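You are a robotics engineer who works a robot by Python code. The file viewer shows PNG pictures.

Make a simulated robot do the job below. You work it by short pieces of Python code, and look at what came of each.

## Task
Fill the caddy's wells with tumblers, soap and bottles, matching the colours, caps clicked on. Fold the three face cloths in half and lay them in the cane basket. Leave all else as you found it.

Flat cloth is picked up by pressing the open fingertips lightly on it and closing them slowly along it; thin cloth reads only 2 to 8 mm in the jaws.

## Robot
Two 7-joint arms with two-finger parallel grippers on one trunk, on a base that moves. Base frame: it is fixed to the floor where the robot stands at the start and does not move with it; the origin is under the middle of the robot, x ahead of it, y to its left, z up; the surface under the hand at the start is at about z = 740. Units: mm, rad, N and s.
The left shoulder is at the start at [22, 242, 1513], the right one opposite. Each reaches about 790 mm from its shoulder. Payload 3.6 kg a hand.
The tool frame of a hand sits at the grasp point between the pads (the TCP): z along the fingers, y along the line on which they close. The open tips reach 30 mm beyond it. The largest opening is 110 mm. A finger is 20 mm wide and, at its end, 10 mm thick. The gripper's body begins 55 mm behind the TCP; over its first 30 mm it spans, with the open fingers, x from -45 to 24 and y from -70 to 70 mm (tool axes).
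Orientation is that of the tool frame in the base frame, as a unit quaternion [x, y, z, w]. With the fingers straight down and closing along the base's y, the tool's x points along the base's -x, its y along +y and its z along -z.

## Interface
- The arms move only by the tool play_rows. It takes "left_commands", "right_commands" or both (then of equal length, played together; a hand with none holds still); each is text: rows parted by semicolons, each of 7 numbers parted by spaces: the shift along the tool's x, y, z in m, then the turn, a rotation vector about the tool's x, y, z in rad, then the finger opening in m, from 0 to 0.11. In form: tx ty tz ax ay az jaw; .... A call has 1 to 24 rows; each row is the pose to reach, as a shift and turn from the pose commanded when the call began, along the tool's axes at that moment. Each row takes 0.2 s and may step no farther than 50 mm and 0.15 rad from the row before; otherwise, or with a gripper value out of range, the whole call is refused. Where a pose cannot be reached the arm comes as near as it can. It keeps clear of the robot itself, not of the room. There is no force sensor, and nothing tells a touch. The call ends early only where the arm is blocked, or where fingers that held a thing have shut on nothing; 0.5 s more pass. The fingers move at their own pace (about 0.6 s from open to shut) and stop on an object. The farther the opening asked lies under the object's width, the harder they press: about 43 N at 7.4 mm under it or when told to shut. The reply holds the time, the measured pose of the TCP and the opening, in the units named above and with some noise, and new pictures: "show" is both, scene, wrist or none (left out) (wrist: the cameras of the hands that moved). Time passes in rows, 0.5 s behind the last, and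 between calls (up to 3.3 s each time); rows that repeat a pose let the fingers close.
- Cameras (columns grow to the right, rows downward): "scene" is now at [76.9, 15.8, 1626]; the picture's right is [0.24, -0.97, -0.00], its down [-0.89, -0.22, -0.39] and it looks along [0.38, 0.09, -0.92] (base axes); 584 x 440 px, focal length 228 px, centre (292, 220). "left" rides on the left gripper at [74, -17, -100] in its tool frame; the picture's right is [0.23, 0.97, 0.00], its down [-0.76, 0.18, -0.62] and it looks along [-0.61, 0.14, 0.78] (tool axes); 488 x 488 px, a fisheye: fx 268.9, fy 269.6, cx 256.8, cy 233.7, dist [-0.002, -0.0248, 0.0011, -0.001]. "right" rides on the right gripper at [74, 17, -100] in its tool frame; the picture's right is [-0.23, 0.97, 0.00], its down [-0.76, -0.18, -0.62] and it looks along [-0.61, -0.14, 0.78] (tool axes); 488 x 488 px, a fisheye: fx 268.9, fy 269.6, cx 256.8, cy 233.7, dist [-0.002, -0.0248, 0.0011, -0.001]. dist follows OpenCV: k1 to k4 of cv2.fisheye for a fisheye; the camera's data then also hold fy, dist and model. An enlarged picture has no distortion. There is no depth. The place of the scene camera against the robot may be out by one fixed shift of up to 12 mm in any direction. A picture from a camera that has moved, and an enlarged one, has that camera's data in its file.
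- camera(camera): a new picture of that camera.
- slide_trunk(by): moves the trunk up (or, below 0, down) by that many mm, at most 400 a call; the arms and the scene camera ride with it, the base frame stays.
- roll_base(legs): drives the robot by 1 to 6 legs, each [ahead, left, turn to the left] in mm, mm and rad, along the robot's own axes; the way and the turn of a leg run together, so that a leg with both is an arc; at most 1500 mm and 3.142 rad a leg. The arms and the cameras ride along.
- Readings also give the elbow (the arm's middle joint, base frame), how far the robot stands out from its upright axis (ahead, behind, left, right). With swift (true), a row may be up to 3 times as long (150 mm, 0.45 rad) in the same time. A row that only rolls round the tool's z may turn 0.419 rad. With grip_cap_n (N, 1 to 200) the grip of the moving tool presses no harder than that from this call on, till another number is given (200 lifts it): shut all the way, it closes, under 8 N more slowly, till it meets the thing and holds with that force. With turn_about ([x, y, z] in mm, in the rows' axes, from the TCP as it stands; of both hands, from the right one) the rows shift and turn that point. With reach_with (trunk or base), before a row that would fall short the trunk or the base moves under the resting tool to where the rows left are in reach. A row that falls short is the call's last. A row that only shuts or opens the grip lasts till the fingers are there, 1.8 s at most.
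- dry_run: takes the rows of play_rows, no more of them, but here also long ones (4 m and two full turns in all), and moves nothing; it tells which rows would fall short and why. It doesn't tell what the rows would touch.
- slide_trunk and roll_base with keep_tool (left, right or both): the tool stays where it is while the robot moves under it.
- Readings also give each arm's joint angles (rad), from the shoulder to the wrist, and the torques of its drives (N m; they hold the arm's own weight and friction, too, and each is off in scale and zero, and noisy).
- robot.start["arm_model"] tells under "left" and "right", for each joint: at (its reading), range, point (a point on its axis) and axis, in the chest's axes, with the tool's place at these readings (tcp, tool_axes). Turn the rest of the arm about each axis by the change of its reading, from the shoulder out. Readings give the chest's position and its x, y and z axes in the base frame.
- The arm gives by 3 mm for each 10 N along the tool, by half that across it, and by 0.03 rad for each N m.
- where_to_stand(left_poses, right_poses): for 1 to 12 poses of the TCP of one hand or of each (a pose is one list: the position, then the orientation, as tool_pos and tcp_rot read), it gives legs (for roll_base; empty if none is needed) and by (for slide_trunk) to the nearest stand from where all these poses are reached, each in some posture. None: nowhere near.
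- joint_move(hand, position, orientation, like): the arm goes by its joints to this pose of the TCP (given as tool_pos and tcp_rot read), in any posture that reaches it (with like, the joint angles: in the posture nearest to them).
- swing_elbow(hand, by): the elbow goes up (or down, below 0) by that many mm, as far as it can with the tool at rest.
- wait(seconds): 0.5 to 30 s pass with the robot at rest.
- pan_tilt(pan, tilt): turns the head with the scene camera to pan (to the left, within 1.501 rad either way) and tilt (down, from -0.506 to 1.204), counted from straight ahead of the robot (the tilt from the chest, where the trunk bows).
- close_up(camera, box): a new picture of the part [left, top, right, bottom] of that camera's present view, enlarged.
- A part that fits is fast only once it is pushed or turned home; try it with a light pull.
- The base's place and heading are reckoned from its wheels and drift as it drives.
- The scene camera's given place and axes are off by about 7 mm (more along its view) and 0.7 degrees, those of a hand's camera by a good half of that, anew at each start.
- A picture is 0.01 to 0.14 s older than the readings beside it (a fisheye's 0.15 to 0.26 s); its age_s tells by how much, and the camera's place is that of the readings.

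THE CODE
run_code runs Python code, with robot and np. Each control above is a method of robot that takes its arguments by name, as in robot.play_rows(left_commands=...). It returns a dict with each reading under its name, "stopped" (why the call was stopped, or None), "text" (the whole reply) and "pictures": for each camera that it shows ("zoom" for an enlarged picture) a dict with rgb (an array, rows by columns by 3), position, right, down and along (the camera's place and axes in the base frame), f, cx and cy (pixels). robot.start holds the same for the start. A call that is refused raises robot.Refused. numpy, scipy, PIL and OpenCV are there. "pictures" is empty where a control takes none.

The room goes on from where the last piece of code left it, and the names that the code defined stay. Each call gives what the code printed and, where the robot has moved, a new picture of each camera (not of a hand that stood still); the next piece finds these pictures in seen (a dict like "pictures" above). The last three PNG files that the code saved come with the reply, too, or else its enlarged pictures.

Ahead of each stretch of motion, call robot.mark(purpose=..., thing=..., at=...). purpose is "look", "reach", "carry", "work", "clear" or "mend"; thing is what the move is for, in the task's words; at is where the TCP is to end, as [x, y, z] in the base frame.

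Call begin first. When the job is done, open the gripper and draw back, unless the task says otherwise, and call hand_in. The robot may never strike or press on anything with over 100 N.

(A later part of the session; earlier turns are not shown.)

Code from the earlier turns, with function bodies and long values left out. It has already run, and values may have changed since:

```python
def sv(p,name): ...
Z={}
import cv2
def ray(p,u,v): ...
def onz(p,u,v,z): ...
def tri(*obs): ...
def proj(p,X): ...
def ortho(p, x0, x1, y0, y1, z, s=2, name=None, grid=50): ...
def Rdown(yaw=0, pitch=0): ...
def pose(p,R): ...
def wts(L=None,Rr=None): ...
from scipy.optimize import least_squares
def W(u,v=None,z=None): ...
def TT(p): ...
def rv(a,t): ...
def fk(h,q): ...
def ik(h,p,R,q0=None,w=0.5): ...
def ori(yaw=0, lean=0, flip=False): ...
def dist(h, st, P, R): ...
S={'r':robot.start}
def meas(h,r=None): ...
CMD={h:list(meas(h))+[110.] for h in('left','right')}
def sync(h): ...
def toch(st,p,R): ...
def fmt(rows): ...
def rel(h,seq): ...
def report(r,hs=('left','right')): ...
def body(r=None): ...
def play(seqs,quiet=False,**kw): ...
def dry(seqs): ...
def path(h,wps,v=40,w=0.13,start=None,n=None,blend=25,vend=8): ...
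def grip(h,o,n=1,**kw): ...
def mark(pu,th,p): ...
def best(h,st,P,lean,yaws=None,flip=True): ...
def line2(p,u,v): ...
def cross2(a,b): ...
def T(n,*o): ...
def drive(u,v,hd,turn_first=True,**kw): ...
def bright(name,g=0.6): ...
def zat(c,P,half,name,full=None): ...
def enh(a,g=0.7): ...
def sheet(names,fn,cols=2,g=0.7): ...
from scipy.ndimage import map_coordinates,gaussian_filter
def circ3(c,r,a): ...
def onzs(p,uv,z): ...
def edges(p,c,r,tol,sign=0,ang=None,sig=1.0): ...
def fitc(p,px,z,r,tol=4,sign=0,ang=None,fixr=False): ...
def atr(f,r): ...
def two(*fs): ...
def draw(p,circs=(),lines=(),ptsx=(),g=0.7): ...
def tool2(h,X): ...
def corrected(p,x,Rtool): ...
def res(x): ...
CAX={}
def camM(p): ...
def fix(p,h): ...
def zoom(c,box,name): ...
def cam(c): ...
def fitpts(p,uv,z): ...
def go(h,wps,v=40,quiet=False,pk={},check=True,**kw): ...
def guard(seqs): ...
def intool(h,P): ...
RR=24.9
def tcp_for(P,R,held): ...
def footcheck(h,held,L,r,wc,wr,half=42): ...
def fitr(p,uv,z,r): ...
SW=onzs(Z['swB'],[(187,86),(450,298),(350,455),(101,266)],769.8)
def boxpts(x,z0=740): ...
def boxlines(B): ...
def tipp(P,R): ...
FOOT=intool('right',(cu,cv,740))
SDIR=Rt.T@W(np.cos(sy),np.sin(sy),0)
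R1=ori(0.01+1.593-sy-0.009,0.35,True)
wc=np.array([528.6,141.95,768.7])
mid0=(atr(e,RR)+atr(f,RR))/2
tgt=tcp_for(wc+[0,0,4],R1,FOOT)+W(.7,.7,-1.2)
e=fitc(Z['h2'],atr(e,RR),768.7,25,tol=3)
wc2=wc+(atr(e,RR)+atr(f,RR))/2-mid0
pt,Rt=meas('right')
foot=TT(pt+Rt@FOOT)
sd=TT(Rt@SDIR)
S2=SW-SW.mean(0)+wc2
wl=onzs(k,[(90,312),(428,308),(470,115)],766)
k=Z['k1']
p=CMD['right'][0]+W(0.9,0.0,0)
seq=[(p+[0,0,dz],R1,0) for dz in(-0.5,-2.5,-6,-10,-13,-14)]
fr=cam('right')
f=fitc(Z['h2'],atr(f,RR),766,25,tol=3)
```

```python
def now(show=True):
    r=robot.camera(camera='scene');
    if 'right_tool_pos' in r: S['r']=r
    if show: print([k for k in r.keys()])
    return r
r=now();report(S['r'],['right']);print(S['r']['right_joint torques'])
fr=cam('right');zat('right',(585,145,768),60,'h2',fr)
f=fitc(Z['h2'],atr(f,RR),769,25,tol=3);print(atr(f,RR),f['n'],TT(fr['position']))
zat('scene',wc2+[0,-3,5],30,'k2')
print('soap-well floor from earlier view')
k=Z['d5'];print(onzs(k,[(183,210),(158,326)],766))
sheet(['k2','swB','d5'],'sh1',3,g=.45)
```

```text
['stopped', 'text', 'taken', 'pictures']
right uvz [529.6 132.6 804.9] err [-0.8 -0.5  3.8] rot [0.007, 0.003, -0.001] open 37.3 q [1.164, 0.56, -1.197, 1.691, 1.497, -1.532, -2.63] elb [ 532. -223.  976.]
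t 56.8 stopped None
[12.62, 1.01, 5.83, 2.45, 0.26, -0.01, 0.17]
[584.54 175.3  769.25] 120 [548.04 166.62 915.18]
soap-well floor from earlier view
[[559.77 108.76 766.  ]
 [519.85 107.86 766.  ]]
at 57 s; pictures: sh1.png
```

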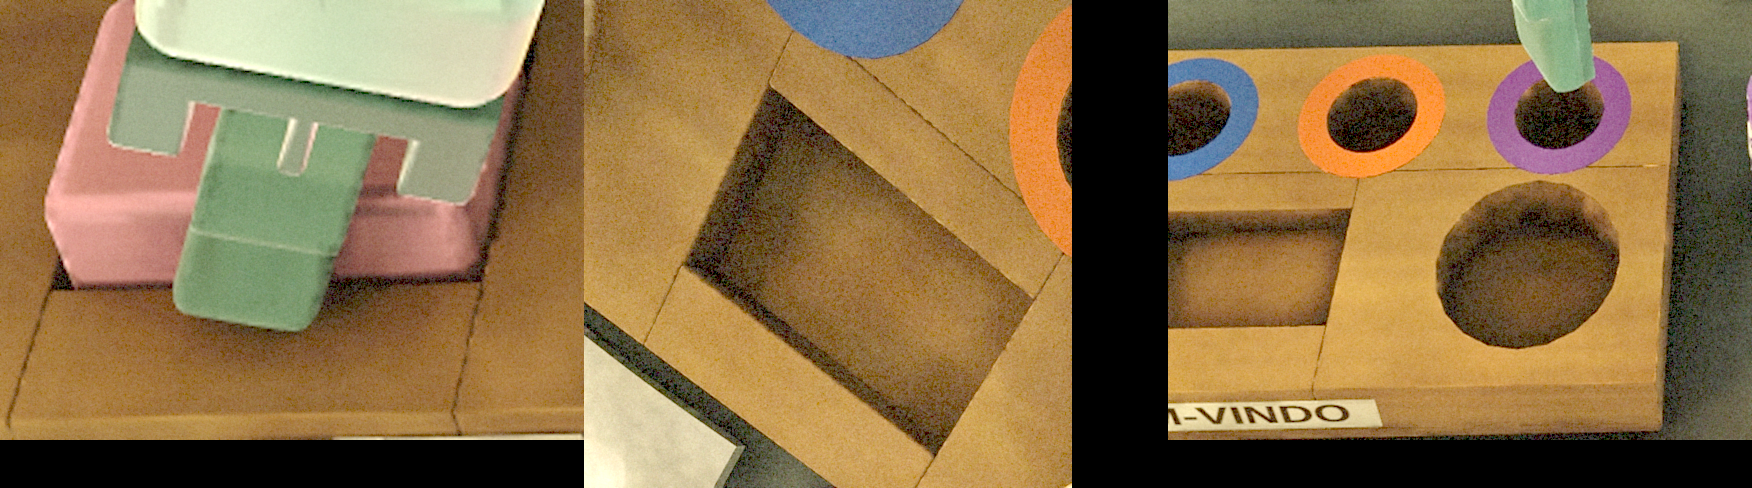

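```python
def zfrom(p,uv,c,r):
    # height at which the ray meets the near side of a vertical cylinder (c,r)
    o,d=line2(p,*uv);a=d[:2]@d[:2];b=2*d[:2]@(o[:2]-c);cc=(o[:2]-c)@(o[:2]-c)-r*r;t=(-b-np.sqrt(max(b*b-4*a*cc,0)))/(2*a);return o[2]+t*d[2]
k=Z['e3'];z0=737
b=fitpts(k,[(232,312),(240,338),(265,359),(293,365),(323,359),(348,340),(358,312)],z0);print('base',b)
print('shoulder h',zfrom(k,(292,195),b[:2],b[2])-z0)
for h in(76,78,80,82): print(h,fitpts(k,[(263,93),(290,71),(317,93),(290,115)],z0+h))
print('neck w',np.linalg.norm(onz(k,258,110,812)-onz(k,322,110,812)),'neck base h',zfrom(k,(290,147),b[:2],6.1)-z0)
k=Z['e1'];print('above: body',fitpts(k,[(120,262),(278,258),(193,357),(205,164),(140,200),(258,318),(140,330),(262,195)],800),'neck',fitpts(k,[(166,268),(243,268),(203,318),(205,221)],818),'top',fitpts(k,[(174,268),(240,268),(207,311),(208,228)],820))
sheet(['capA1','capB1'],'sh1')
```

```text
base [582.17 -34.57  13.98]
shoulder h 61.19852681222619
76 [582.12 -34.84   5.47]
78 [580.61 -34.9    5.45]
80 [579.1  -34.97   5.42]
82 [577.6  -35.04   5.4 ]
neck w 13.031126507535904 neck base h 66.29305080577569
above: body [569.9  -33.03  14.13] neck [569.97 -32.68   6.55] top [570.22 -32.86   5.57]
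at 57 s; pictures: sh1.png
```

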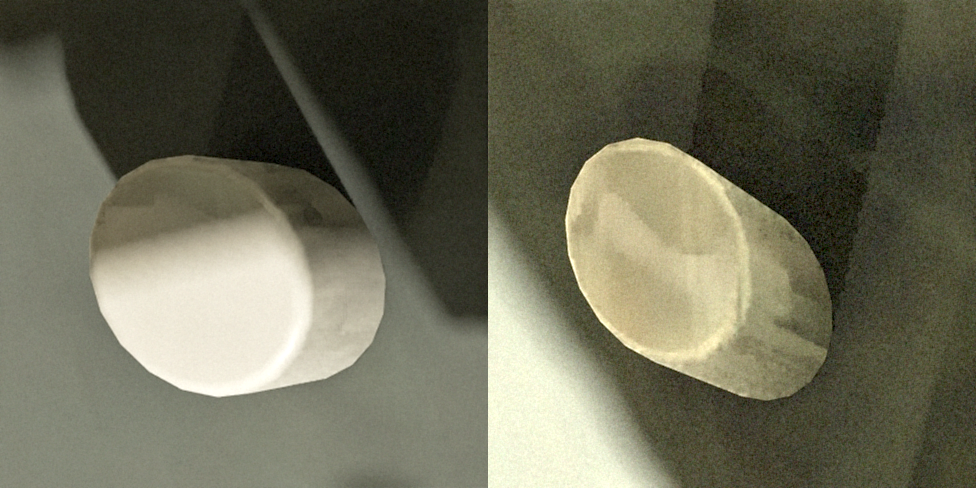

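```python
AA=np.linspace(0,2*np.pi,72,endpoint=False)
def hull(p,c,prof,tilt=(0,0)):
    P=np.vstack([circ3((c[0]+tilt[0]*z,c[1]+tilt[1]*z,c[2]+z),r,AA) for z,r in prof])
    uv=proj(p,P);return uv[cv2.convexHull(uv.astype(np.float32),returnPoints=False)[:,0]]
def sdist(H,E):
    d=np.roll(H,-1,0)-H;L=np.linalg.norm(d,axis=1);k=L>1e-4;n=np.stack([d[k,1],-d[k,0]],1)/L[k,None]
    n*=np.sign(((H[k]-H.mean(0))*n).sum(1))[:,None]
    return (E@n.T-(H[k]*n).sum(1)).max(1)
def hedges(p,H,tol,N=140,sig=1.2):
    im=np.stack([gaussian_filter(np.sqrt(p['rgb'][...,k].astype(float)),sig) for k in range(3)],-1)
    Hc=np.vstack([H,H[:1]]);s=np.r_[0,np.cumsum(np.linalg.norm(np.diff(Hc,axis=0),axis=1))];t=np.linspace(0,s[-1],N,endpoint=False)
    f=lambda t:np.stack([np.interp(t%s[-1],s,Hc[:,j]) for j in(0,1)],1)
    P=f(t);T_=f(t+3)-f(t-3);T_/=np.linalg.norm(T_,axis=1)[:,None];Nn=np.stack([T_[:,1],-T_[:,0]],1)
    ds=np.linspace(-tol,tol,61);uv=P[None]+ds[:,None,None]*Nn[None]
    val=sum(np.stack([map_coordinates(im[...,k],[(uv+a*T_)[...,1]-.5,(uv+a*T_)[...,0]-.5],order=1,mode='nearest') for k in range(3)],-1) for a in(-3,0,3))
    m=np.linalg.norm(np.gradient(val,axis=0),axis=-1);k=m.argmax(0);E=uv[k,np.arange(N)];Hh,Wd=im.shape[:2]
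    return E[(k>1)&(k<59)&(E[:,0]>3)&(E[:,0]<Wd-3)&(E[:,1]>3)&(E[:,1]<Hh-3)]
def fith(p,model,x0,tols=(30,15,8,4),keep=None):
    x=np.array(x0,float)
    for tol in tols:
        E=hedges(p,model(p,x),tol)
        if keep is not None: E=E[keep(E)]
        s=least_squares(lambda y:sdist(model(p,y),E),x,loss='cauchy',f_scale=max(1.2,tol/8),diff_step=1e-5,x_scale=1.);x=s.x
    return x,E[np.abs(s.fun)<2.5]
def drawh(p,Hs,E=None,g=.7,im=None):
    im=np.ascontiguousarray(enh(p['rgb'],g)) if im is None else im
    for H in Hs: cv2.polylines(im,[np.round(H*8).astype(np.int32)],True,(0,255,255),1,cv2.LINE_AA,3)
    if E is not None:
        for q in E: cv2.circle(im,(int(q[0]),int(q[1])),1,(255,0,0),-1)
    return im
capm=lambda p,x:hull(p,(x[0],x[1],740),[(0,x[2]),(x[3]-.8,x[2]),(x[3],x[2]-.8)])
ims=[];CAPS={}
for n,px in(('capA0',(222,273)),('capA1',(202,277)),('capB0',(200,260)),('capB1',(170,250)),('capC0',(128,265)),('capD0',(106,298))):
    c=TT(onz(Z[n],*px,755));x,E=fith(Z[n],capm,[c[0],c[1],10,15]);print(n,x,len(E));ims.append(drawh(Z[n],[capm(Z[n],x)],E));CAPS[n]=x
sheet(ims,'sh1',3)
```

```text
capA0 [ 688.26 -316.8    10.94   15.85] 136
capA1 [ 687.57 -317.94   10.94   16.22] 134
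capB0 [ 741.29 -312.39   10.92   16.27] 131
capB1 [ 740.63 -313.37   10.96   16.56] 140
capC0 [ 637.17 -535.07   10.83   16.61] 111
capD0 [ 748.37 -544.18   10.95   16.36] 135
at 57 s; pictures: sh1.png
```

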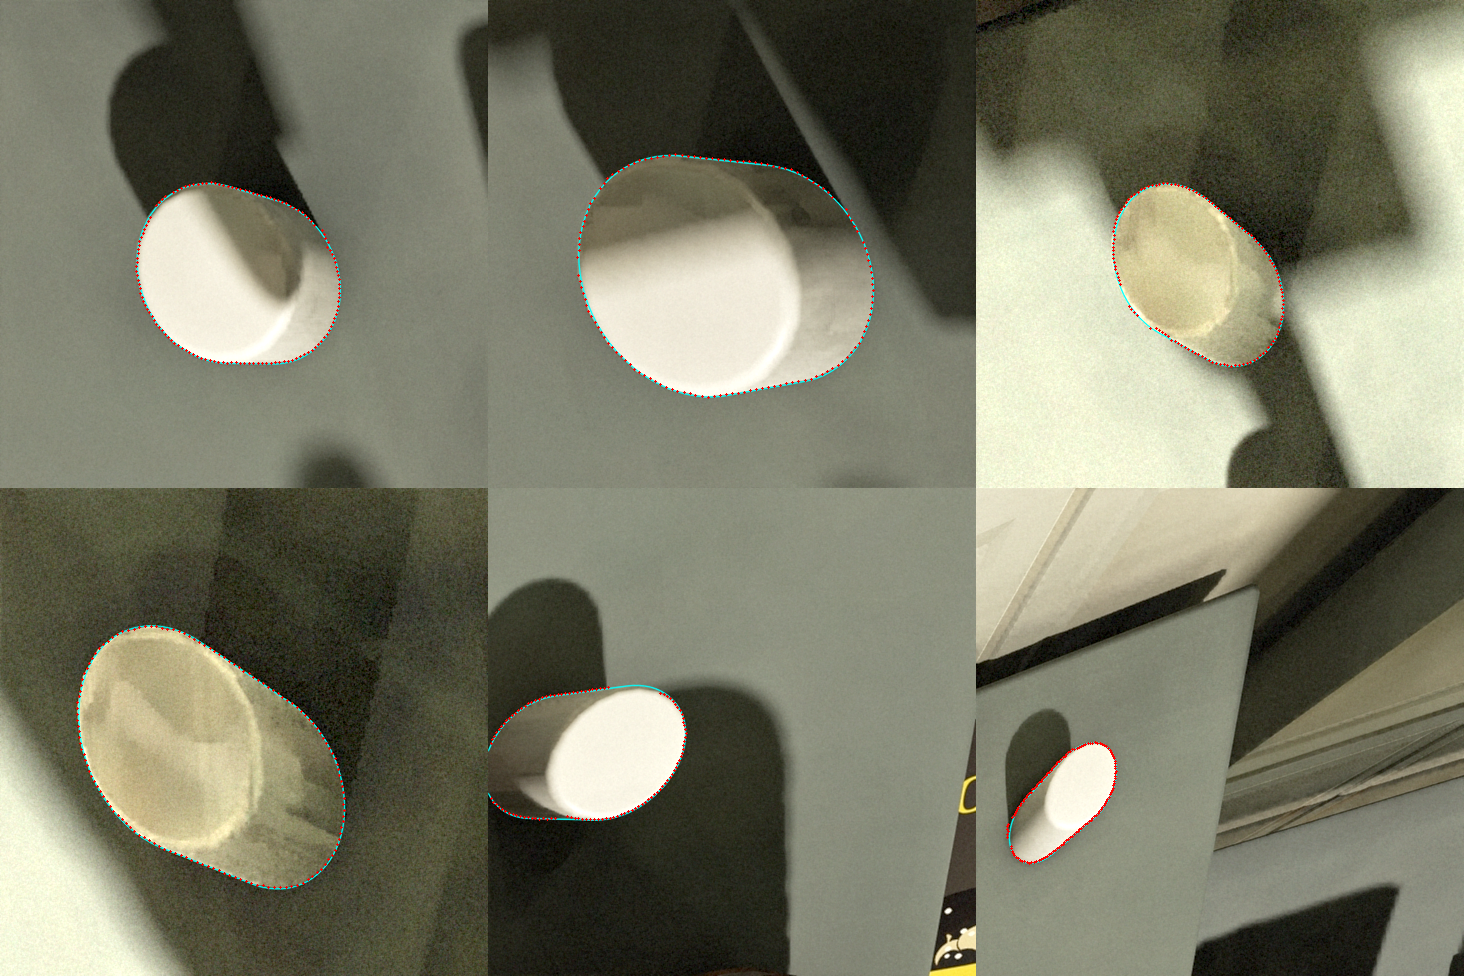

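```python
p=CMD['right'][0]+[0,0,3]
mark('clear','soap',p+[0,0,70])
play({'right':[(p,R1,46),(p+[0,0,1],R1,50)]},quiet=True)
RB=ori(0.1,0.25,True)
seq=path('right',[(p+[0,0,76],ori(1.45,.35,True),50,35),(W(552,40,884),ori(.7,.3,True),50),(W(560,-33,858),RB,50)],v=45)
guard({'right':seq});mark('reach','purple bottle',W(563,-33,812));play({'right':seq})
print(robot.camera(camera='right')['text'])
```

```text
right uvz [559.1 -33.8 858.4] err [-0.9 -0.8  0.4] rot [-0.001, 0.004, -0.005] open 50.2 q [1.379, 0.948, -1.395, 2.136, 1.693, -1.957, -0.789] elb [ 553. -325. 1052.]
t 60.5 stopped None
taken
at 61 s; pictures: scene, right
```

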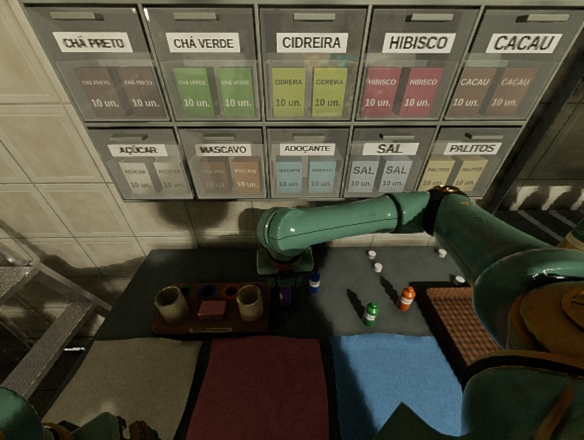

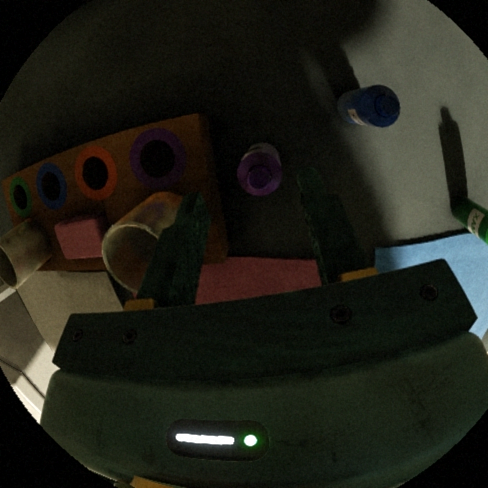

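```python
BP=[(0,13.2),(1,14),(61,14),(67,7),(76,6.5),(77,5.5)]
botm=lambda p,x:hull(p,(x[0],x[1],740),BP)
botm3=lambda p,x:hull(p,x[:3],BP)
fr=cam('right');ims=[];BOT={}
for n,c in(('purple',(570,-33)),('blue',(610,-111))):
    k=zat('right',(*c,790),30 if n=='purple' else 40,'b_'+n,fr);x,E=fith(k,botm,c,tols=(20,10,5));x3,E3=fith(k,botm3,[*x,740],tols=(8,4));print(n,x,len(E),x3,len(E3));BOT[n]=x
    ims.append(draw(dict(k,rgb=drawh(k,[botm(k,x)],E)),[((*x,817),5.5)],g=1))
sheet(ims,'sh1')
```

```text
purple [568.28 -33.83] 71 [567.82 -33.59 738.27] 80
blue [ 609.7  -117.64] 123 [ 609.73 -117.9   739.43] 123
at 61 s; pictures: sh1.png
```

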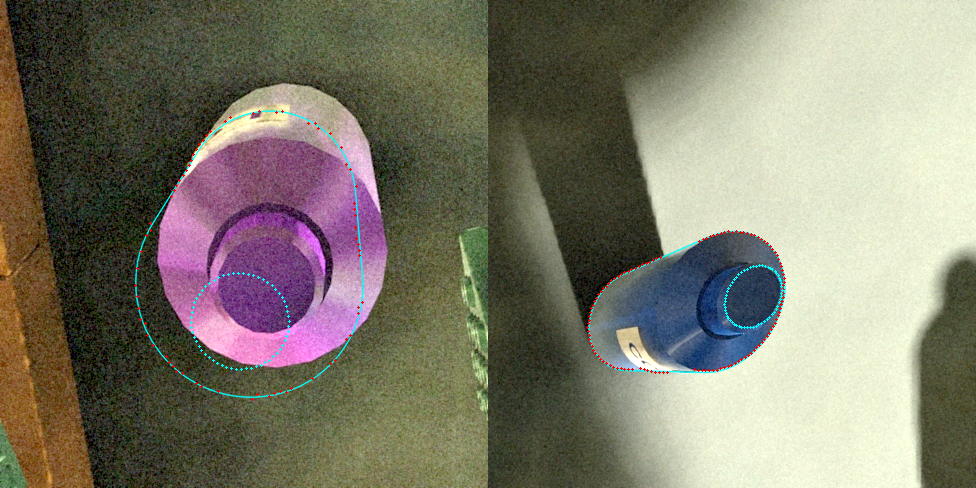

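```python
def fitms(p,model,x0,d=3,tols=(20,10,5),keep=None):
    best=None
    for a in[(0,0),(d,0),(-d,0),(0,d),(0,-d),(d,d),(d,-d),(-d,d),(-d,-d)]:
        x=np.array(x0,float);x[:2]+=a
        try: x,E=fith(p,model,x,tols=tols,keep=keep)
        except Exception: continue
        if best is None or len(E)>len(best[1]): best=(x,E)
        if len(E)>125: break
    return best
k=Z['b_purple'];x,E=fitms(k,botm,(571,-35));print(x,len(E));im0=drawh(k,[botm(k,x)],E)
assert len(E)>110 and np.linalg.norm(x-[572.5,-35.5])<2
def grasp_bottle(x,R,name):
    tg=W(x[0],x[1],794)-18*R[:,2]+W(1,0.6,0)
    mark('reach',name,tg)
    go('right',[(tg+W(-2,0,22),R,50),(tg,R,46,16)],v=22,pk=dict(blend=8),quiet=True)
    grip('right',0)
grasp_bottle(x,RB,'purple bottle');BOT['purple']=x
sheet([im0],'sh1',1)
```

```text
[571.87 -37.16] 139
right uvz [567.5 -37.8 812.5] err [-0.9 -0.8  1.1] rot [0.003, 0.004, -0.001] open 26.7 q [1.262, 0.944, -1.398, 2.065, 1.522, -1.831, -0.895] elb [ 547. -330. 1030.]
t 63.7 stopped None
at 64 s; pictures: scene, right, sh1.png
```

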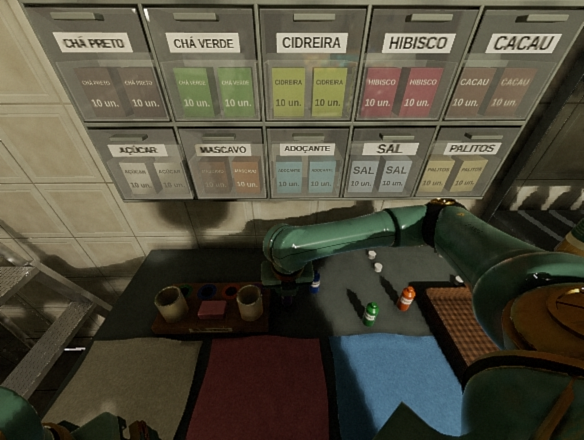

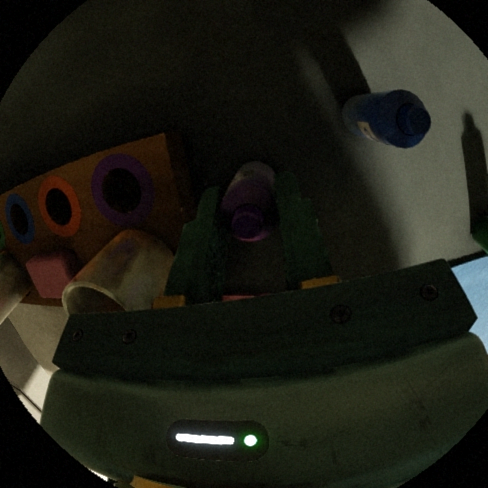

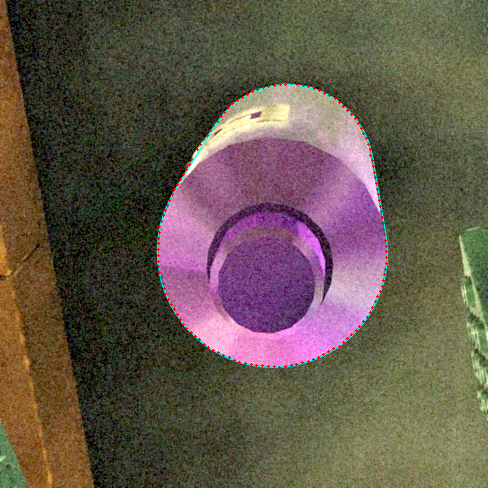

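```python
_zoom1=lambda c,box: fix(robot.close_up(camera=c,box=[float(b) for b in box])['pictures']['zoom'],c)
NAVG=3
def zoom(c,box,name):
    ps=[_zoom1(c,box) for i in range(NAVG)];p=dict(ps[-1]);p['rgb']=np.mean([q['rgb'] for q in ps],0).round().astype(np.uint8)
    # mean pose too (readings are noisy)
    for k in('position','right','down','along'): p[k]=np.mean([q[k] for q in ps],0)
    Z[name]=p;return p
def toolof(p):
    raw=p['raw'];R=camM(raw)@CAX[p['hand']].T;return np.array(raw['position'])-R@CPOS[p['hand']],R
CPOS={'right':np.array([73.45,17.37,-101.15])}
bott=lambda p,x:hull(p,(x[0],x[1],740),BP,tilt=(x[2]/77,x[3]/77))
def held_bottle(c):
    k=zat('right',(*c,780),36,'hb');x,E=fitms(k,botm,c,d=2,tols=(14,8,4));xt,Et=fith(k,bott,[*x,0,0],tols=(6,4));print('held',x,len(E),xt,len(Et))
    return x,xt,drawh(k,[bott(k,xt)],Et)
x,xt,im=held_bottle(BOT['purple'])
print(toolof(Z['hb'])[0],meas('right')[0])
RING={'purple':np.array([586.5,46.5,769.5]),'orange':np.array([585.4,111.2,769.5]),'blue':np.array([584.3,175.8,769.3]),'green':np.array([583.2,240,769])}
def ring(n,name='rg',half=34):
    k=zat('right',RING[n],half,name);best=None
    for a in[(0,0),(3,0),(-3,0),(0,3),(0,-3)]:
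        f=fitc(k,RING[n]+[*a,0],RING[n][2],RR,tol=3)
        if best is None or f['n']>best['n']: best=f
        if f['n']>100: break
    c=atr(best,RR);print(n,'ring',c,best['n']);return c,draw(k,[(c,RR),(c,15.2)])
c,im2=ring('purple')
sheet([im,im2],'sh1')
```

```text
held [572.48 -36.57] 87 [572.55 -36.65  -0.9    0.12] 98
[562.57  86.48 812.47] [562.2  86.4 812.5]
purple ring [586.48  47.66 770.91] 119
at 64 s; pictures: sh1.png
```

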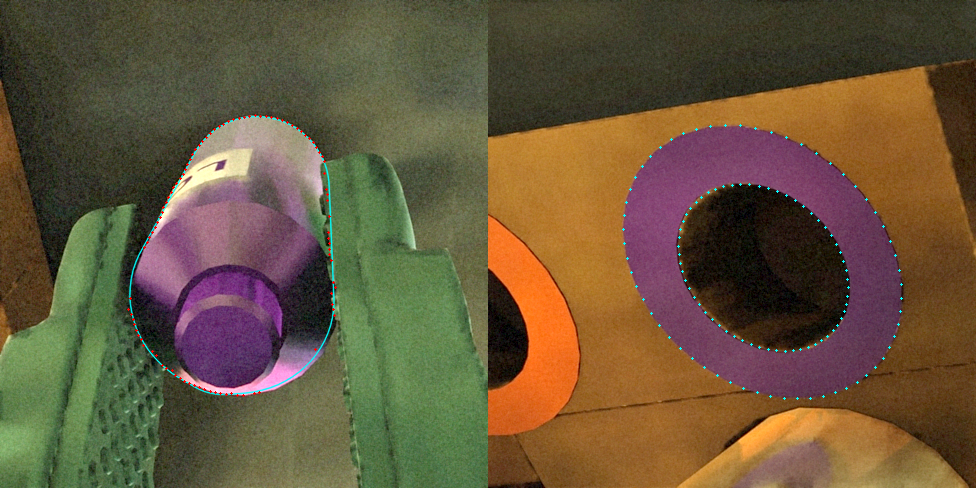

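```python
def intool_pic(p,P):
    pt,Rt=toolof(p);return Rt.T@(W(P)-pt)
FOOT=intool_pic(Z['hb'],(xt[0],xt[1],740));print(FOOT)
BIAS=W(.9,.7,-1.1)
tgt=tcp_for(c+[0,0,5],RB,FOOT)+BIAS;RING['purple']=c
p=CMD['right'][0]
mark('carry','purple bottle',tgt-[0,0,25])
go('right',[(p+W(6,2,44),RB,0,25),(tgt+W(0,-8,9),RB,0),(tgt,RB,0,15)],v=32,pk=dict(blend=10))
```

```text
[-13.06  -0.48  71.44]
right uvz [582.   47.2 848.2] err [-0.5 -0.2  0.9] rot [0.005, 0.002, -0.003] open 26.7 q [1.401, 0.696, -1.389, 1.831, 1.669, -1.95, -0.859] elb [ 560. -247. 1038.]
t 65.5 stopped None
at 66 s; pictures: scene, right
```

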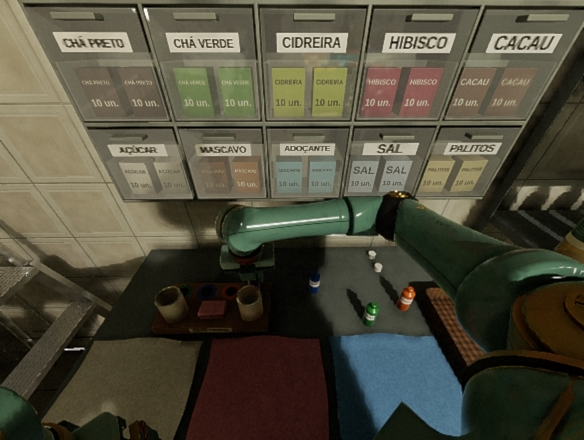

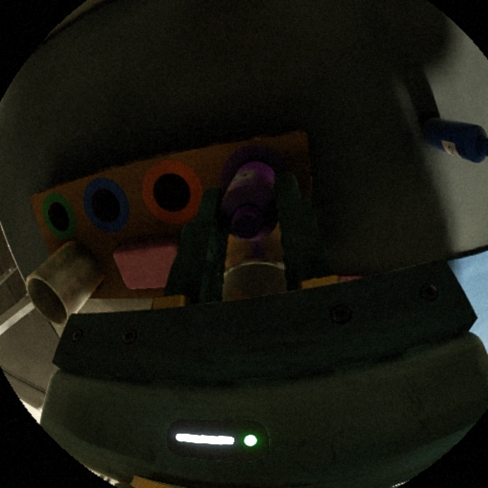

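```python
def check_foot(n):
    c,im=ring(n,'k1',36);pt,Rt=toolof(Z['k1']);foot=TT(pt+Rt@FOOT);print('foot',foot,'foot-ring',foot-c)
    zat('scene',c+[10,-3,8],32,'k2')
    sheet([draw(Z['k1'],[(c,RR),(foot,13.4)]),'k2'],'sh1');return foot-c
dd=check_foot('purple')
```

```text
purple ring [586.5   48.45 769.69] 97
foot [587.06  47.99 775.7 ] foot-ring [ 0.57 -0.46  6.01]
at 66 s; pictures: sh1.png
```

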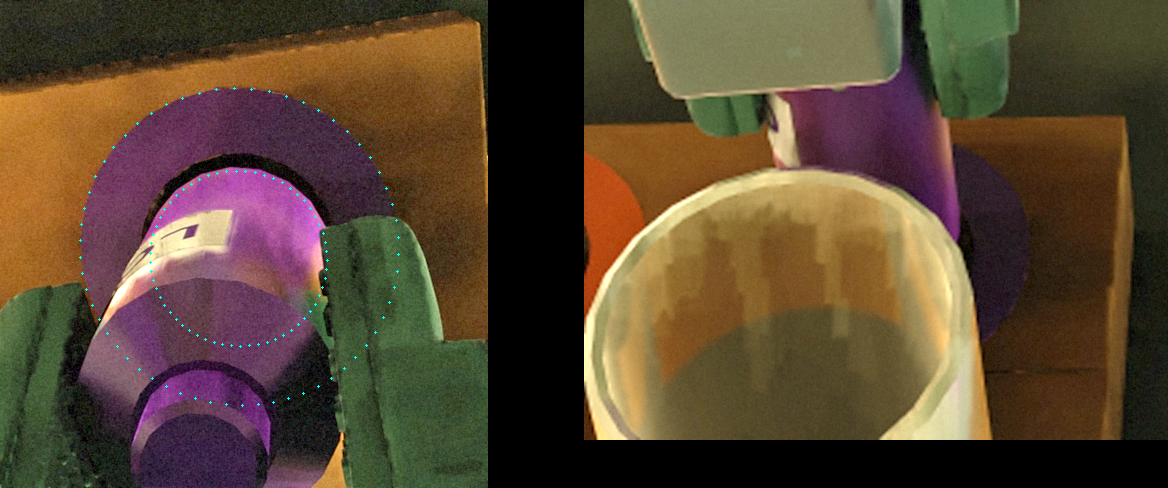

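```python
def lower(dd,depth):
    p=CMD['right'][0]-W(dd[0],dd[1],0);R=CMD['right'][1];tot=dd[2]+depth
    seq=[(p+[0,0,-s*tot],R,0) for s in(.05,.18,.4,.65,.85,.96,1)]
    guard({'right':seq});return play({'right':seq})
r=lower(dd,22.5)
```

```text
right uvz [581.3  47.1 820.6] err [-0.5 -0.7  1.9] rot [0.001, 0.0, -0.001] open 26.7 q [1.344, 0.682, -1.396, 1.798, 1.583, -1.894, -0.892] elb [ 555. -246. 1023.]
t 67.3 stopped None
at 67 s; pictures: scene, right
```

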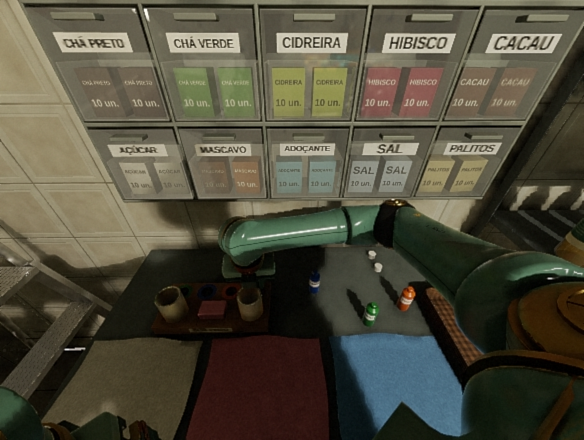

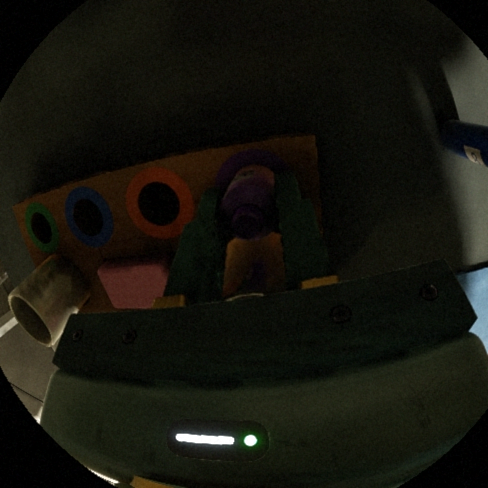

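```python
def release_to(name,o,wps,nxt,at,v=45,up=48):
    p,R,_=CMD['right'];p=p+[0,0,1]
    mark('clear',name,p+[0,0,up])
    play({'right':[(p,R,o)]},quiet=True)
    seq=path('right',[(p+[0,0,up],R,o,28)]+wps,v=v,blend=15)
    guard({'right':seq});mark('reach',nxt,at);return play({'right':seq})
release_to('purple bottle',42,[(W(595,-70,868),RB,50),(W(598,-117,856),RB,50,25)],'blue bottle',W(605,-117,812));
```

```text
right uvz [ 596.6 -117.7  856.3] err [-1.4 -0.7  0.3] rot [-0.003, 0.006, 0.0] open 48.8 q [1.283, 1.239, -1.314, 2.18, 1.625, -1.77, -1.094] elb [ 524. -409. 1073.]
t 70.2 stopped None
at 70 s; pictures: scene, right
```

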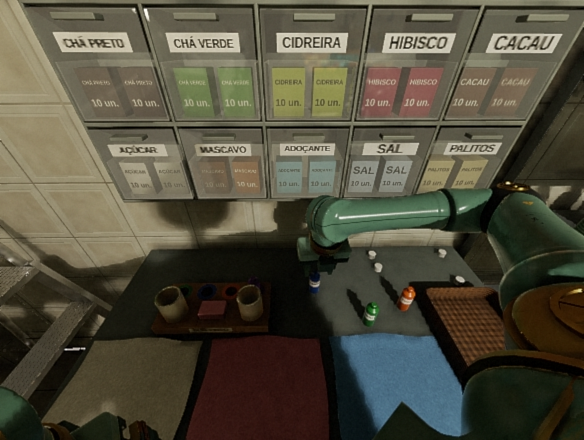

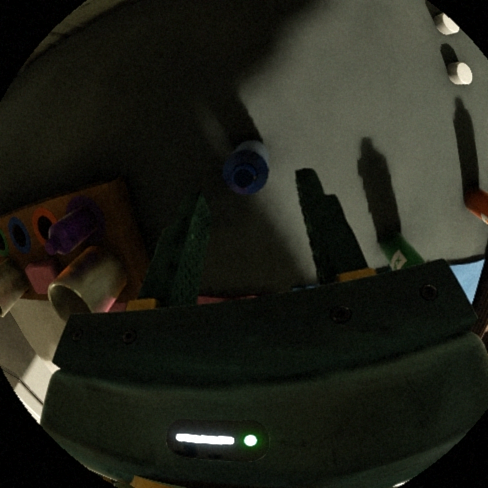

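```python
fr=cam('right');ims=[];BOT.update(orange=np.array([561.,-337]),green=np.array([520.,-241]))
for n in('blue','green','orange'):
    c=BOT[n];k=zat('right',(*c,790),30 if n=='blue' else 45,'b_'+n,fr);x,E=fitms(k,botm,c);print(n,x,len(E))
    if len(E)>100: BOT[n]=x
    ims.append(drawh(k,[botm(k,x)],E))
sheet(ims,'sh1',3)
```

```text
blue [ 611.54 -112.86] 101
green [ 516.5  -239.87] 82
orange [ 559.22 -341.25] 61
at 70 s; pictures: sh1.png
```

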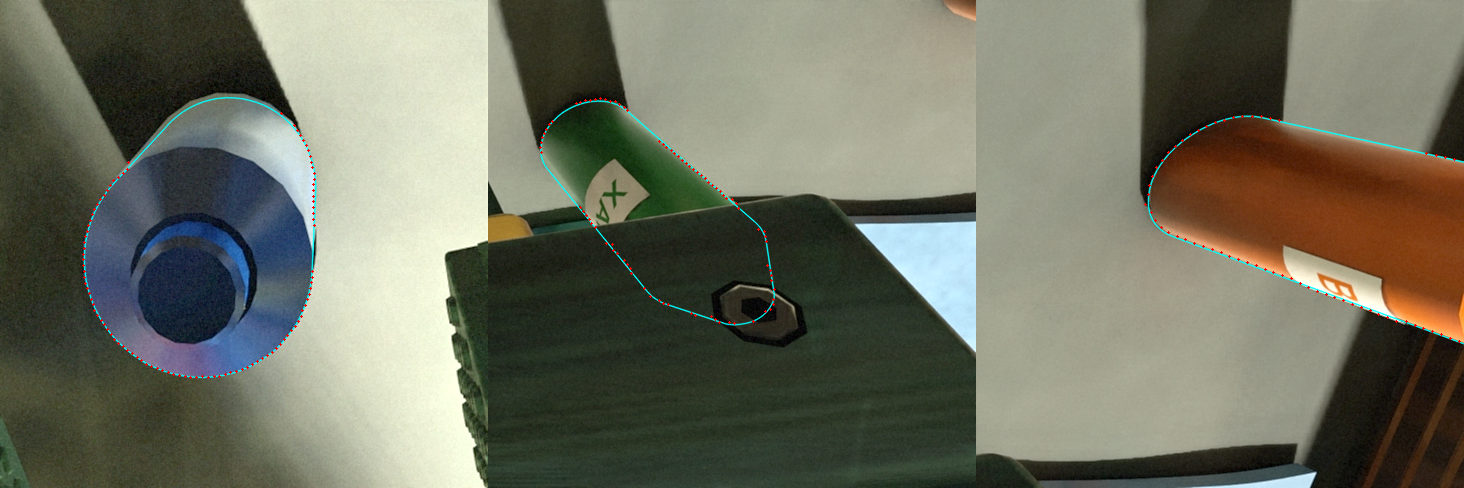

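```python
BOT.update(orange=np.array([559.2,-341]),green=np.array([516.5,-240]))
grasp_bottle(BOT['blue']+[.4,0],RB,'blue bottle')
```

```text
right uvz [ 606.9 -112.7  811.7] err [-1.6 -0.   0.3] rot [-0.001, 0.0, -0.001] open 27.1 q [1.19, 1.187, -1.337, 2.084, 1.475, -1.653, -1.155] elb [ 525. -400. 1053.]
t 73.2 stopped None
at 73 s; pictures: scene, right
```

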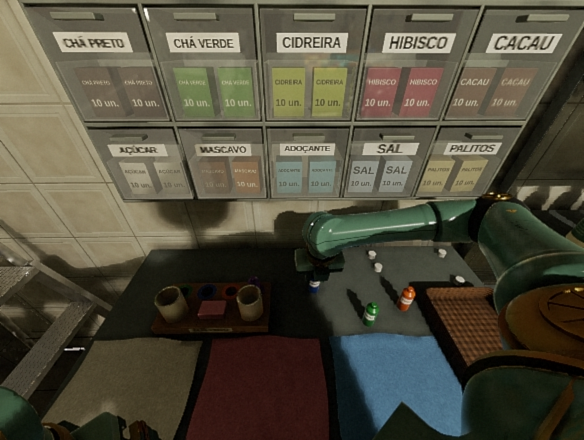

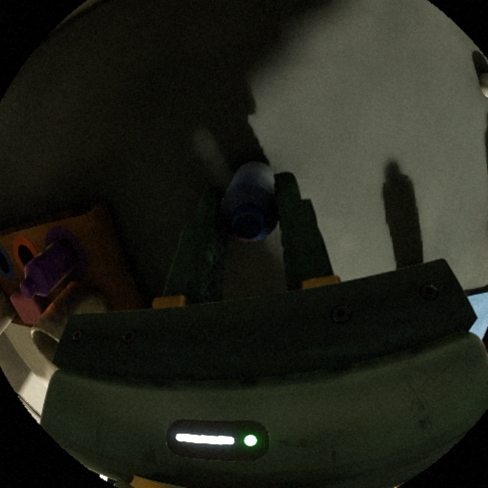

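```python
x,xt,im=held_bottle(BOT['blue']);FOOT=intool_pic(Z['hb'],(xt[0],xt[1],740));print(FOOT)
sheet([im],'sh1',1)
```

```text
held [ 612.41 -111.82] 86 [ 612.4  -111.76    0.1    -0.19] 88
[-12.64  -1.    70.72]
at 73 s; pictures: sh1.png
```

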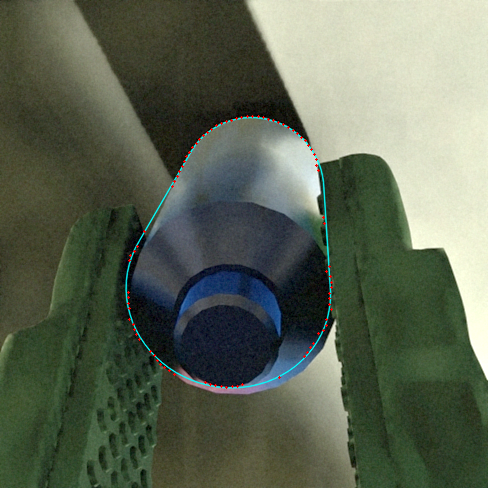

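```python
RING['blue']=np.array([584.3,176.5,769.3])
tgt=tcp_for(RING['blue']+[0,0,6],RB,FOOT)+W(.5,.4,-1)
p=CMD['right'][0]
mark('carry','blue bottle',tgt-[0,0,27])
go('right',[(p+W(-4,2,30),RB,0,28),(W(575,-30,906),RB,0),(W(572,95,908),RB,0),(tgt+W(-1,-6,18),RB,0),(tgt,RB,0,15)],v=42,pk=dict(blend=14))
```

```text
right uvz [579.1 175.  847. ] err [-0.5 -0.4  1. ] rot [-0.001, 0.002, -0.001] open 26.7 q [1.45, 0.276, -1.37, 1.319, 1.625, -1.941, -0.962] elb [ 528. -120. 1034.]
t 76.0 stopped None
at 76 s; pictures: scene, right
```

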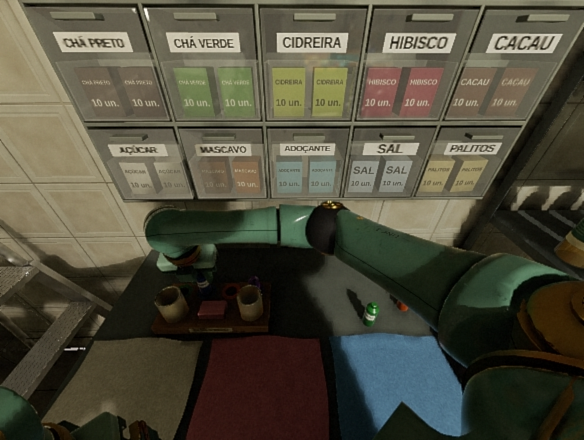

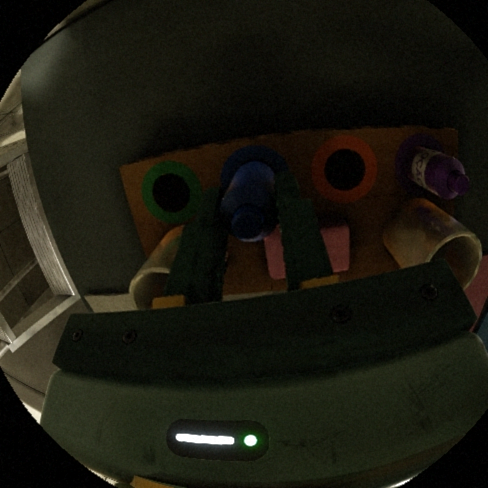

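```python
dd=check_foot('blue')
```

```text
blue ring [583.48 176.06 770.24] 101
foot [584.11 176.13 775.3 ] foot-ring [0.64 0.07 5.06]
at 76 s; pictures: sh1.png
```

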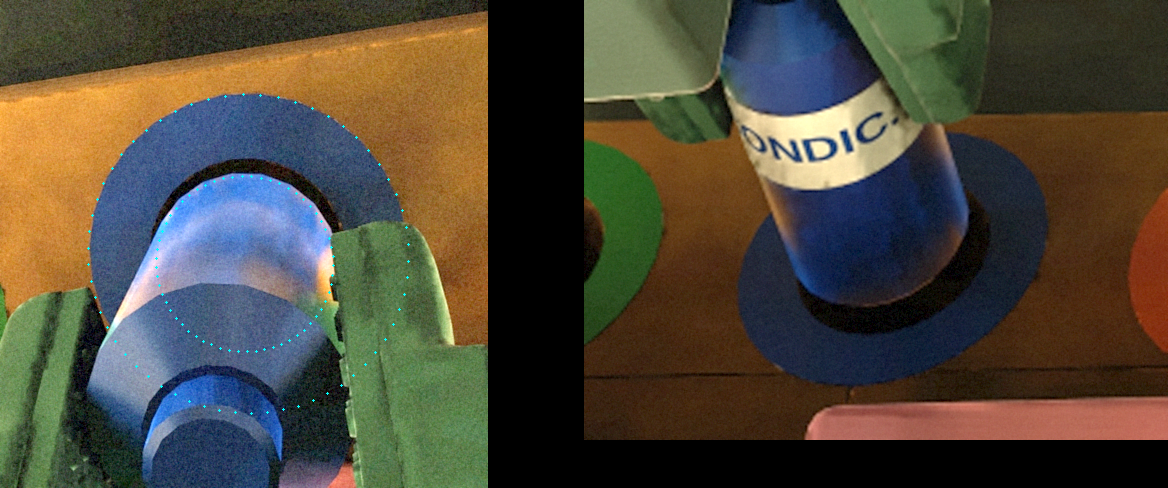

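```python
r=lower(dd,22.3)
assert abs(TT(meas('right')[0]-CMD['right'][0])[2])<4
RG=ori(1.2,0.25,True)
release_to('blue bottle',42,[(W(572,40,880),ori(.35,.25,True),50),(W(545,-150,868),ori(.95,.25,True),50),(W(522,-238,850),RG,54,30)],'green bottle',W(515,-244,812),up=54);
```

```text
right uvz [578.6 174.9 820.4] err [-0.4 -0.4  1.8] rot [-0.001, 0.002, -0.001] open 26.7 q [1.405, 0.262, -1.379, 1.281, 1.553, -1.878, -1.004] elb [ 523. -119. 1020.]
t 77.6 stopped None
right uvz [ 519.6 -238.5  850.7] err [-2.4 -0.5  0.7] rot [-0.004, 0.002, -0.005] open 54.8 q [0.979, 1.861, -1.309, 2.44, 1.524, -0.983, -2.731] elb [ 413. -518. 1176.]
t 81.6 stopped None
at 82 s; pictures: scene, right
```

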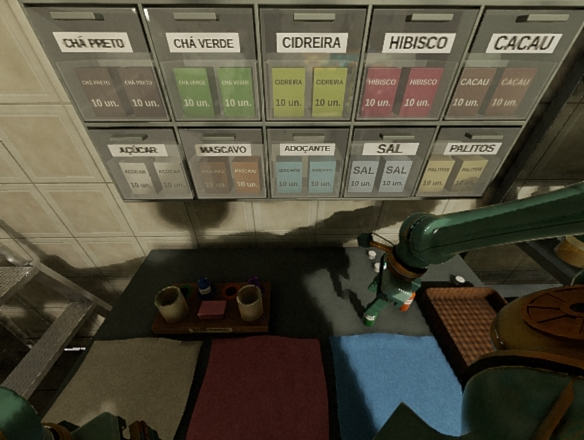

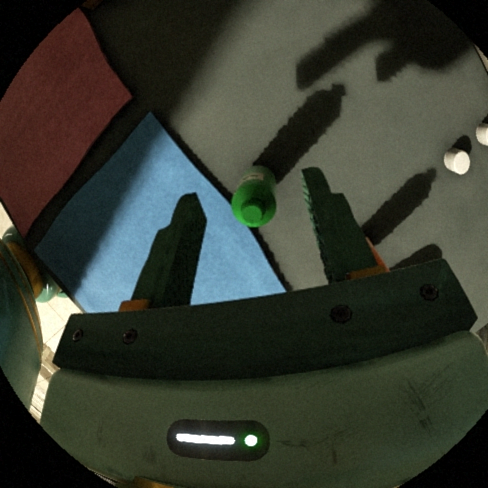

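```python
k=zat('right',(*BOT['green'],790),30,'b_green');x,E=fitms(k,botm,BOT['green']);print(x,len(E));im0=drawh(k,[botm(k,x)],E);sheet([im0],'sh1',1)
assert len(E)>100
BOT['green']=x
grasp_bottle(x+[1,0],RG,'green bottle')
```

```text
[ 515.31 -241.69] 132
right uvz [ 513.8 -245.8  812. ] err [-1.9 -0.6  0.6] rot [-0.003, 0.002, -0.006] open 26.7 q [0.925, 1.808, -1.41, 2.396, 1.333, -0.873, -2.698] elb [ 423. -514. 1164.]
t 84.5 stopped None
at 85 s; pictures: scene, right, sh1.png
```

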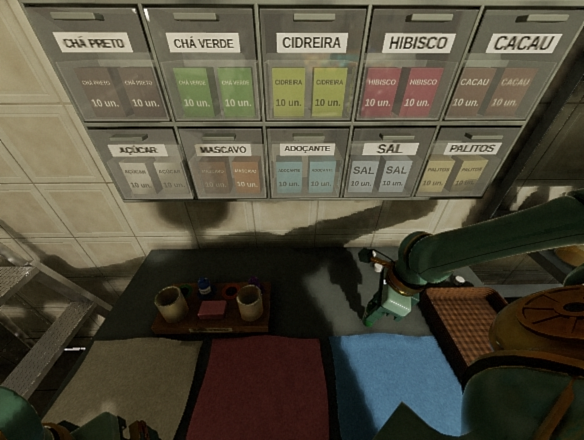

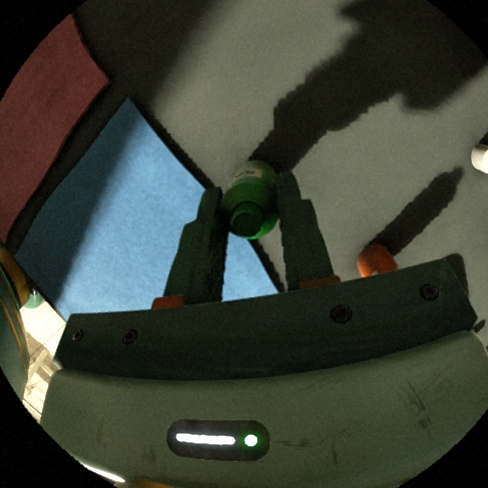

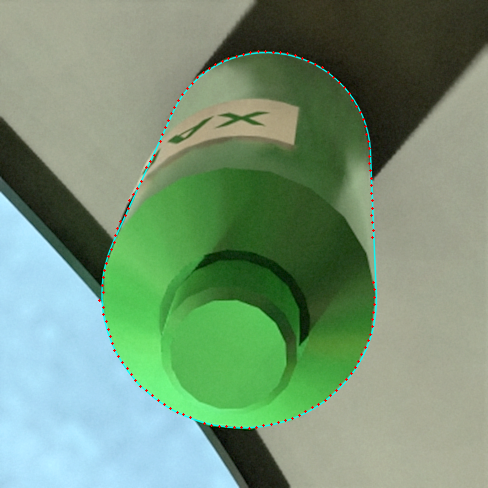

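```python
x,xt,im=held_bottle(BOT['green']);FOOT=intool_pic(Z['hb'],(xt[0],xt[1],740));print(FOOT);sheet([im],'sh1',1)
assert np.linalg.norm(FOOT-[-12.8,-.7,71])<2.5
RING['green']=np.array([582.2,240.5,769.8]);R3=ori(0.15,0.25,True)
tgt=tcp_for(RING['green']+[0,0,6],R3,FOOT)+W(.5,.4,-1)
p=CMD['right'][0]
mark('carry','green bottle',tgt-[0,0,27])
go('right',[(p+W(4,6,22),RG,0,28),(W(555,-110,880),ori(.8,.25,True),0),(W(568,-10,907),ori(.5,.25,True),0),(W(573,215,907),R3,0),(tgt+W(0,-1,38),R3,0,30),(tgt,R3,0,20)],v=46,pk=dict(blend=12))
```

```text
held [ 515.47 -240.61] 106 [ 515.53 -240.37   -0.34   -0.54] 101
[-12.11  -0.02  71.22]
right uvz [576.1 240.  847.6] err [-0.8 -0.   0.8] rot [0.001, 0.001, -0.006] open 26.7 q [1.482, 0.026, -1.349, 0.934, 1.545, -1.834, -1.178] elb [ 487.  -53. 1045.]
t 88.2 stopped None
at 88 s; pictures: scene, right, sh1.png
```

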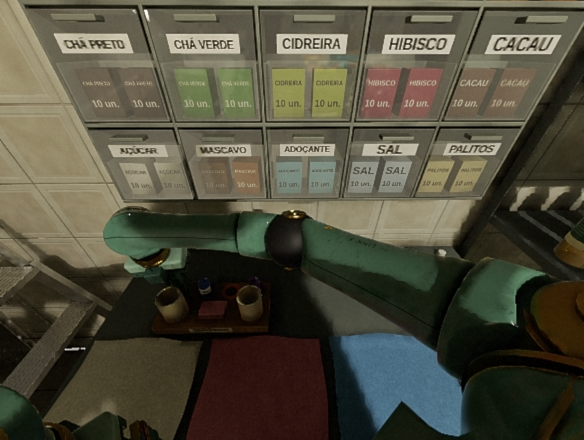

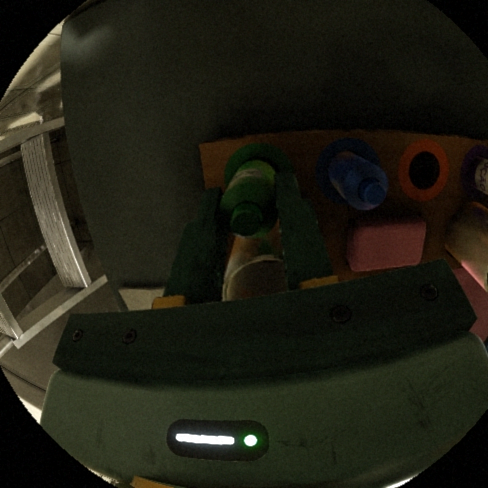

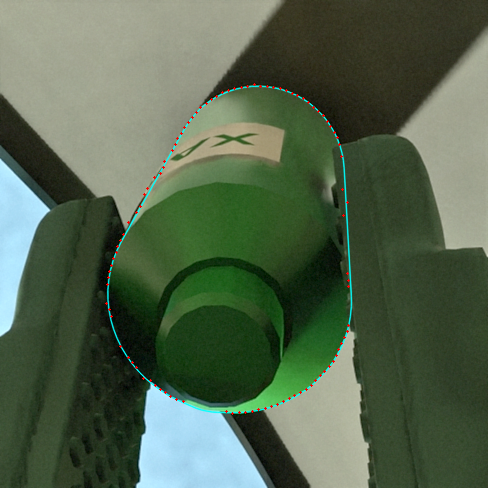

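```python
dd=check_foot('green')
```

```text
green ring [582.19 238.87 769.15] 101
foot [582.2  240.69 775.66] foot-ring [0.01 1.81 6.5 ]
at 88 s; pictures: sh1.png
```

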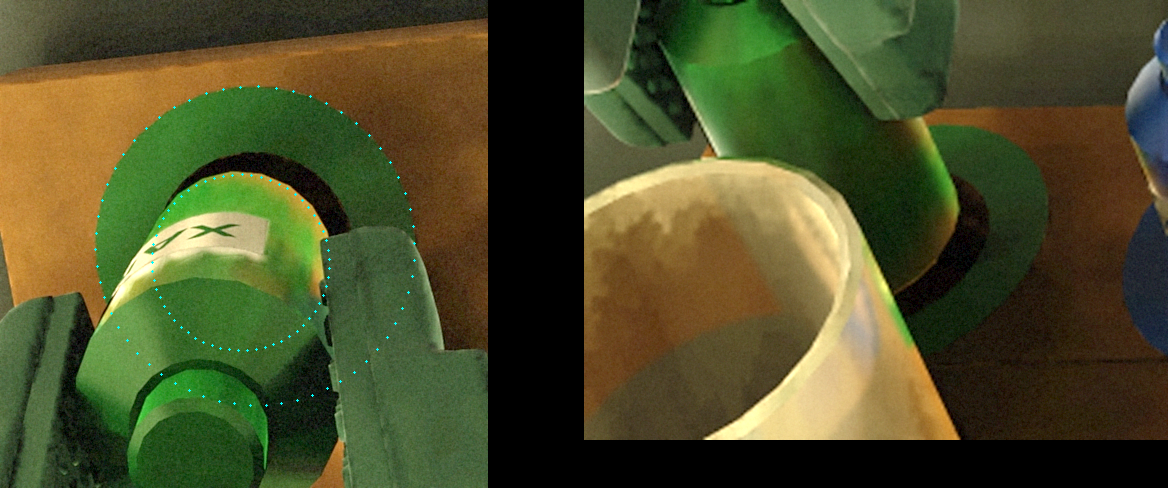

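```python
r=lower(dd,22.0)
assert abs(TT(meas('right')[0]-CMD['right'][0])[2])<4
RO=ori(0.15,0.25,True)
release_to('green bottle',42,[(W(572,60,882),RO,50),(W(575,-220,868),RO,50),(W(553,-342,852),RO,52,30)],'orange bottle',W(555,-342,812),up=54,v=48);
```

```text
right uvz [576.4 237.3 821.2] err [-0.4 -0.8  2.9] rot [0.001, -0.001, -0.006] open 26.7 q [1.44, 0.019, -1.361, 0.901, 1.487, -1.766, -1.218] elb [ 483.  -54. 1032.]
t 89.8 stopped None
right uvz [ 550.2 -342.7  852.1] err [-2.8 -0.7  0.1] rot [0.001, 0.001, -0.002] open 52.8 q [1.136, 2.058, -1.536, 2.377, 1.377, -0.99, -1.841] elb [ 355. -539. 1199.]
t 94.4 stopped None
at 94 s; pictures: scene, right
```

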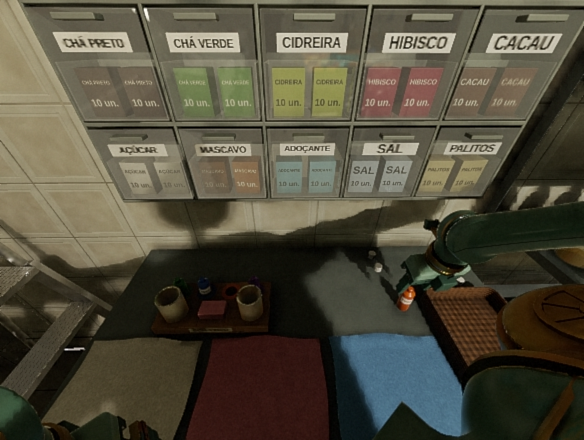

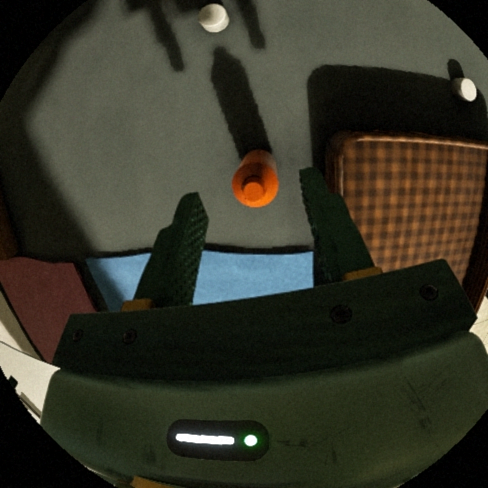

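```python
zat('right',(540,-480,780),100,'bask1')
k=zat('right',(*BOT['orange'],790),30,'b_orange');x,E=fitms(k,botm,BOT['orange']);print(x,len(E));im0=drawh(k,[botm(k,x)],E);sheet([im0,'bask1'],'sh1',2)
assert len(E)>100
BOT['orange']=x
grasp_bottle(x+[1.4,0],RO,'orange bottle')
```

```text
[ 557.88 -342.42] 103
right uvz [ 553.5 -343.1  812. ] err [-2.4 -0.7  0.6] rot [-0.001, -0.001, -0.002] open 26.7 q [1.152, 1.958, -1.669, 2.306, 1.211, -0.927, -1.77] elb [ 378. -535. 1178.]
t 97.5 stopped None
at 97 s; pictures: scene, right, sh1.png
```

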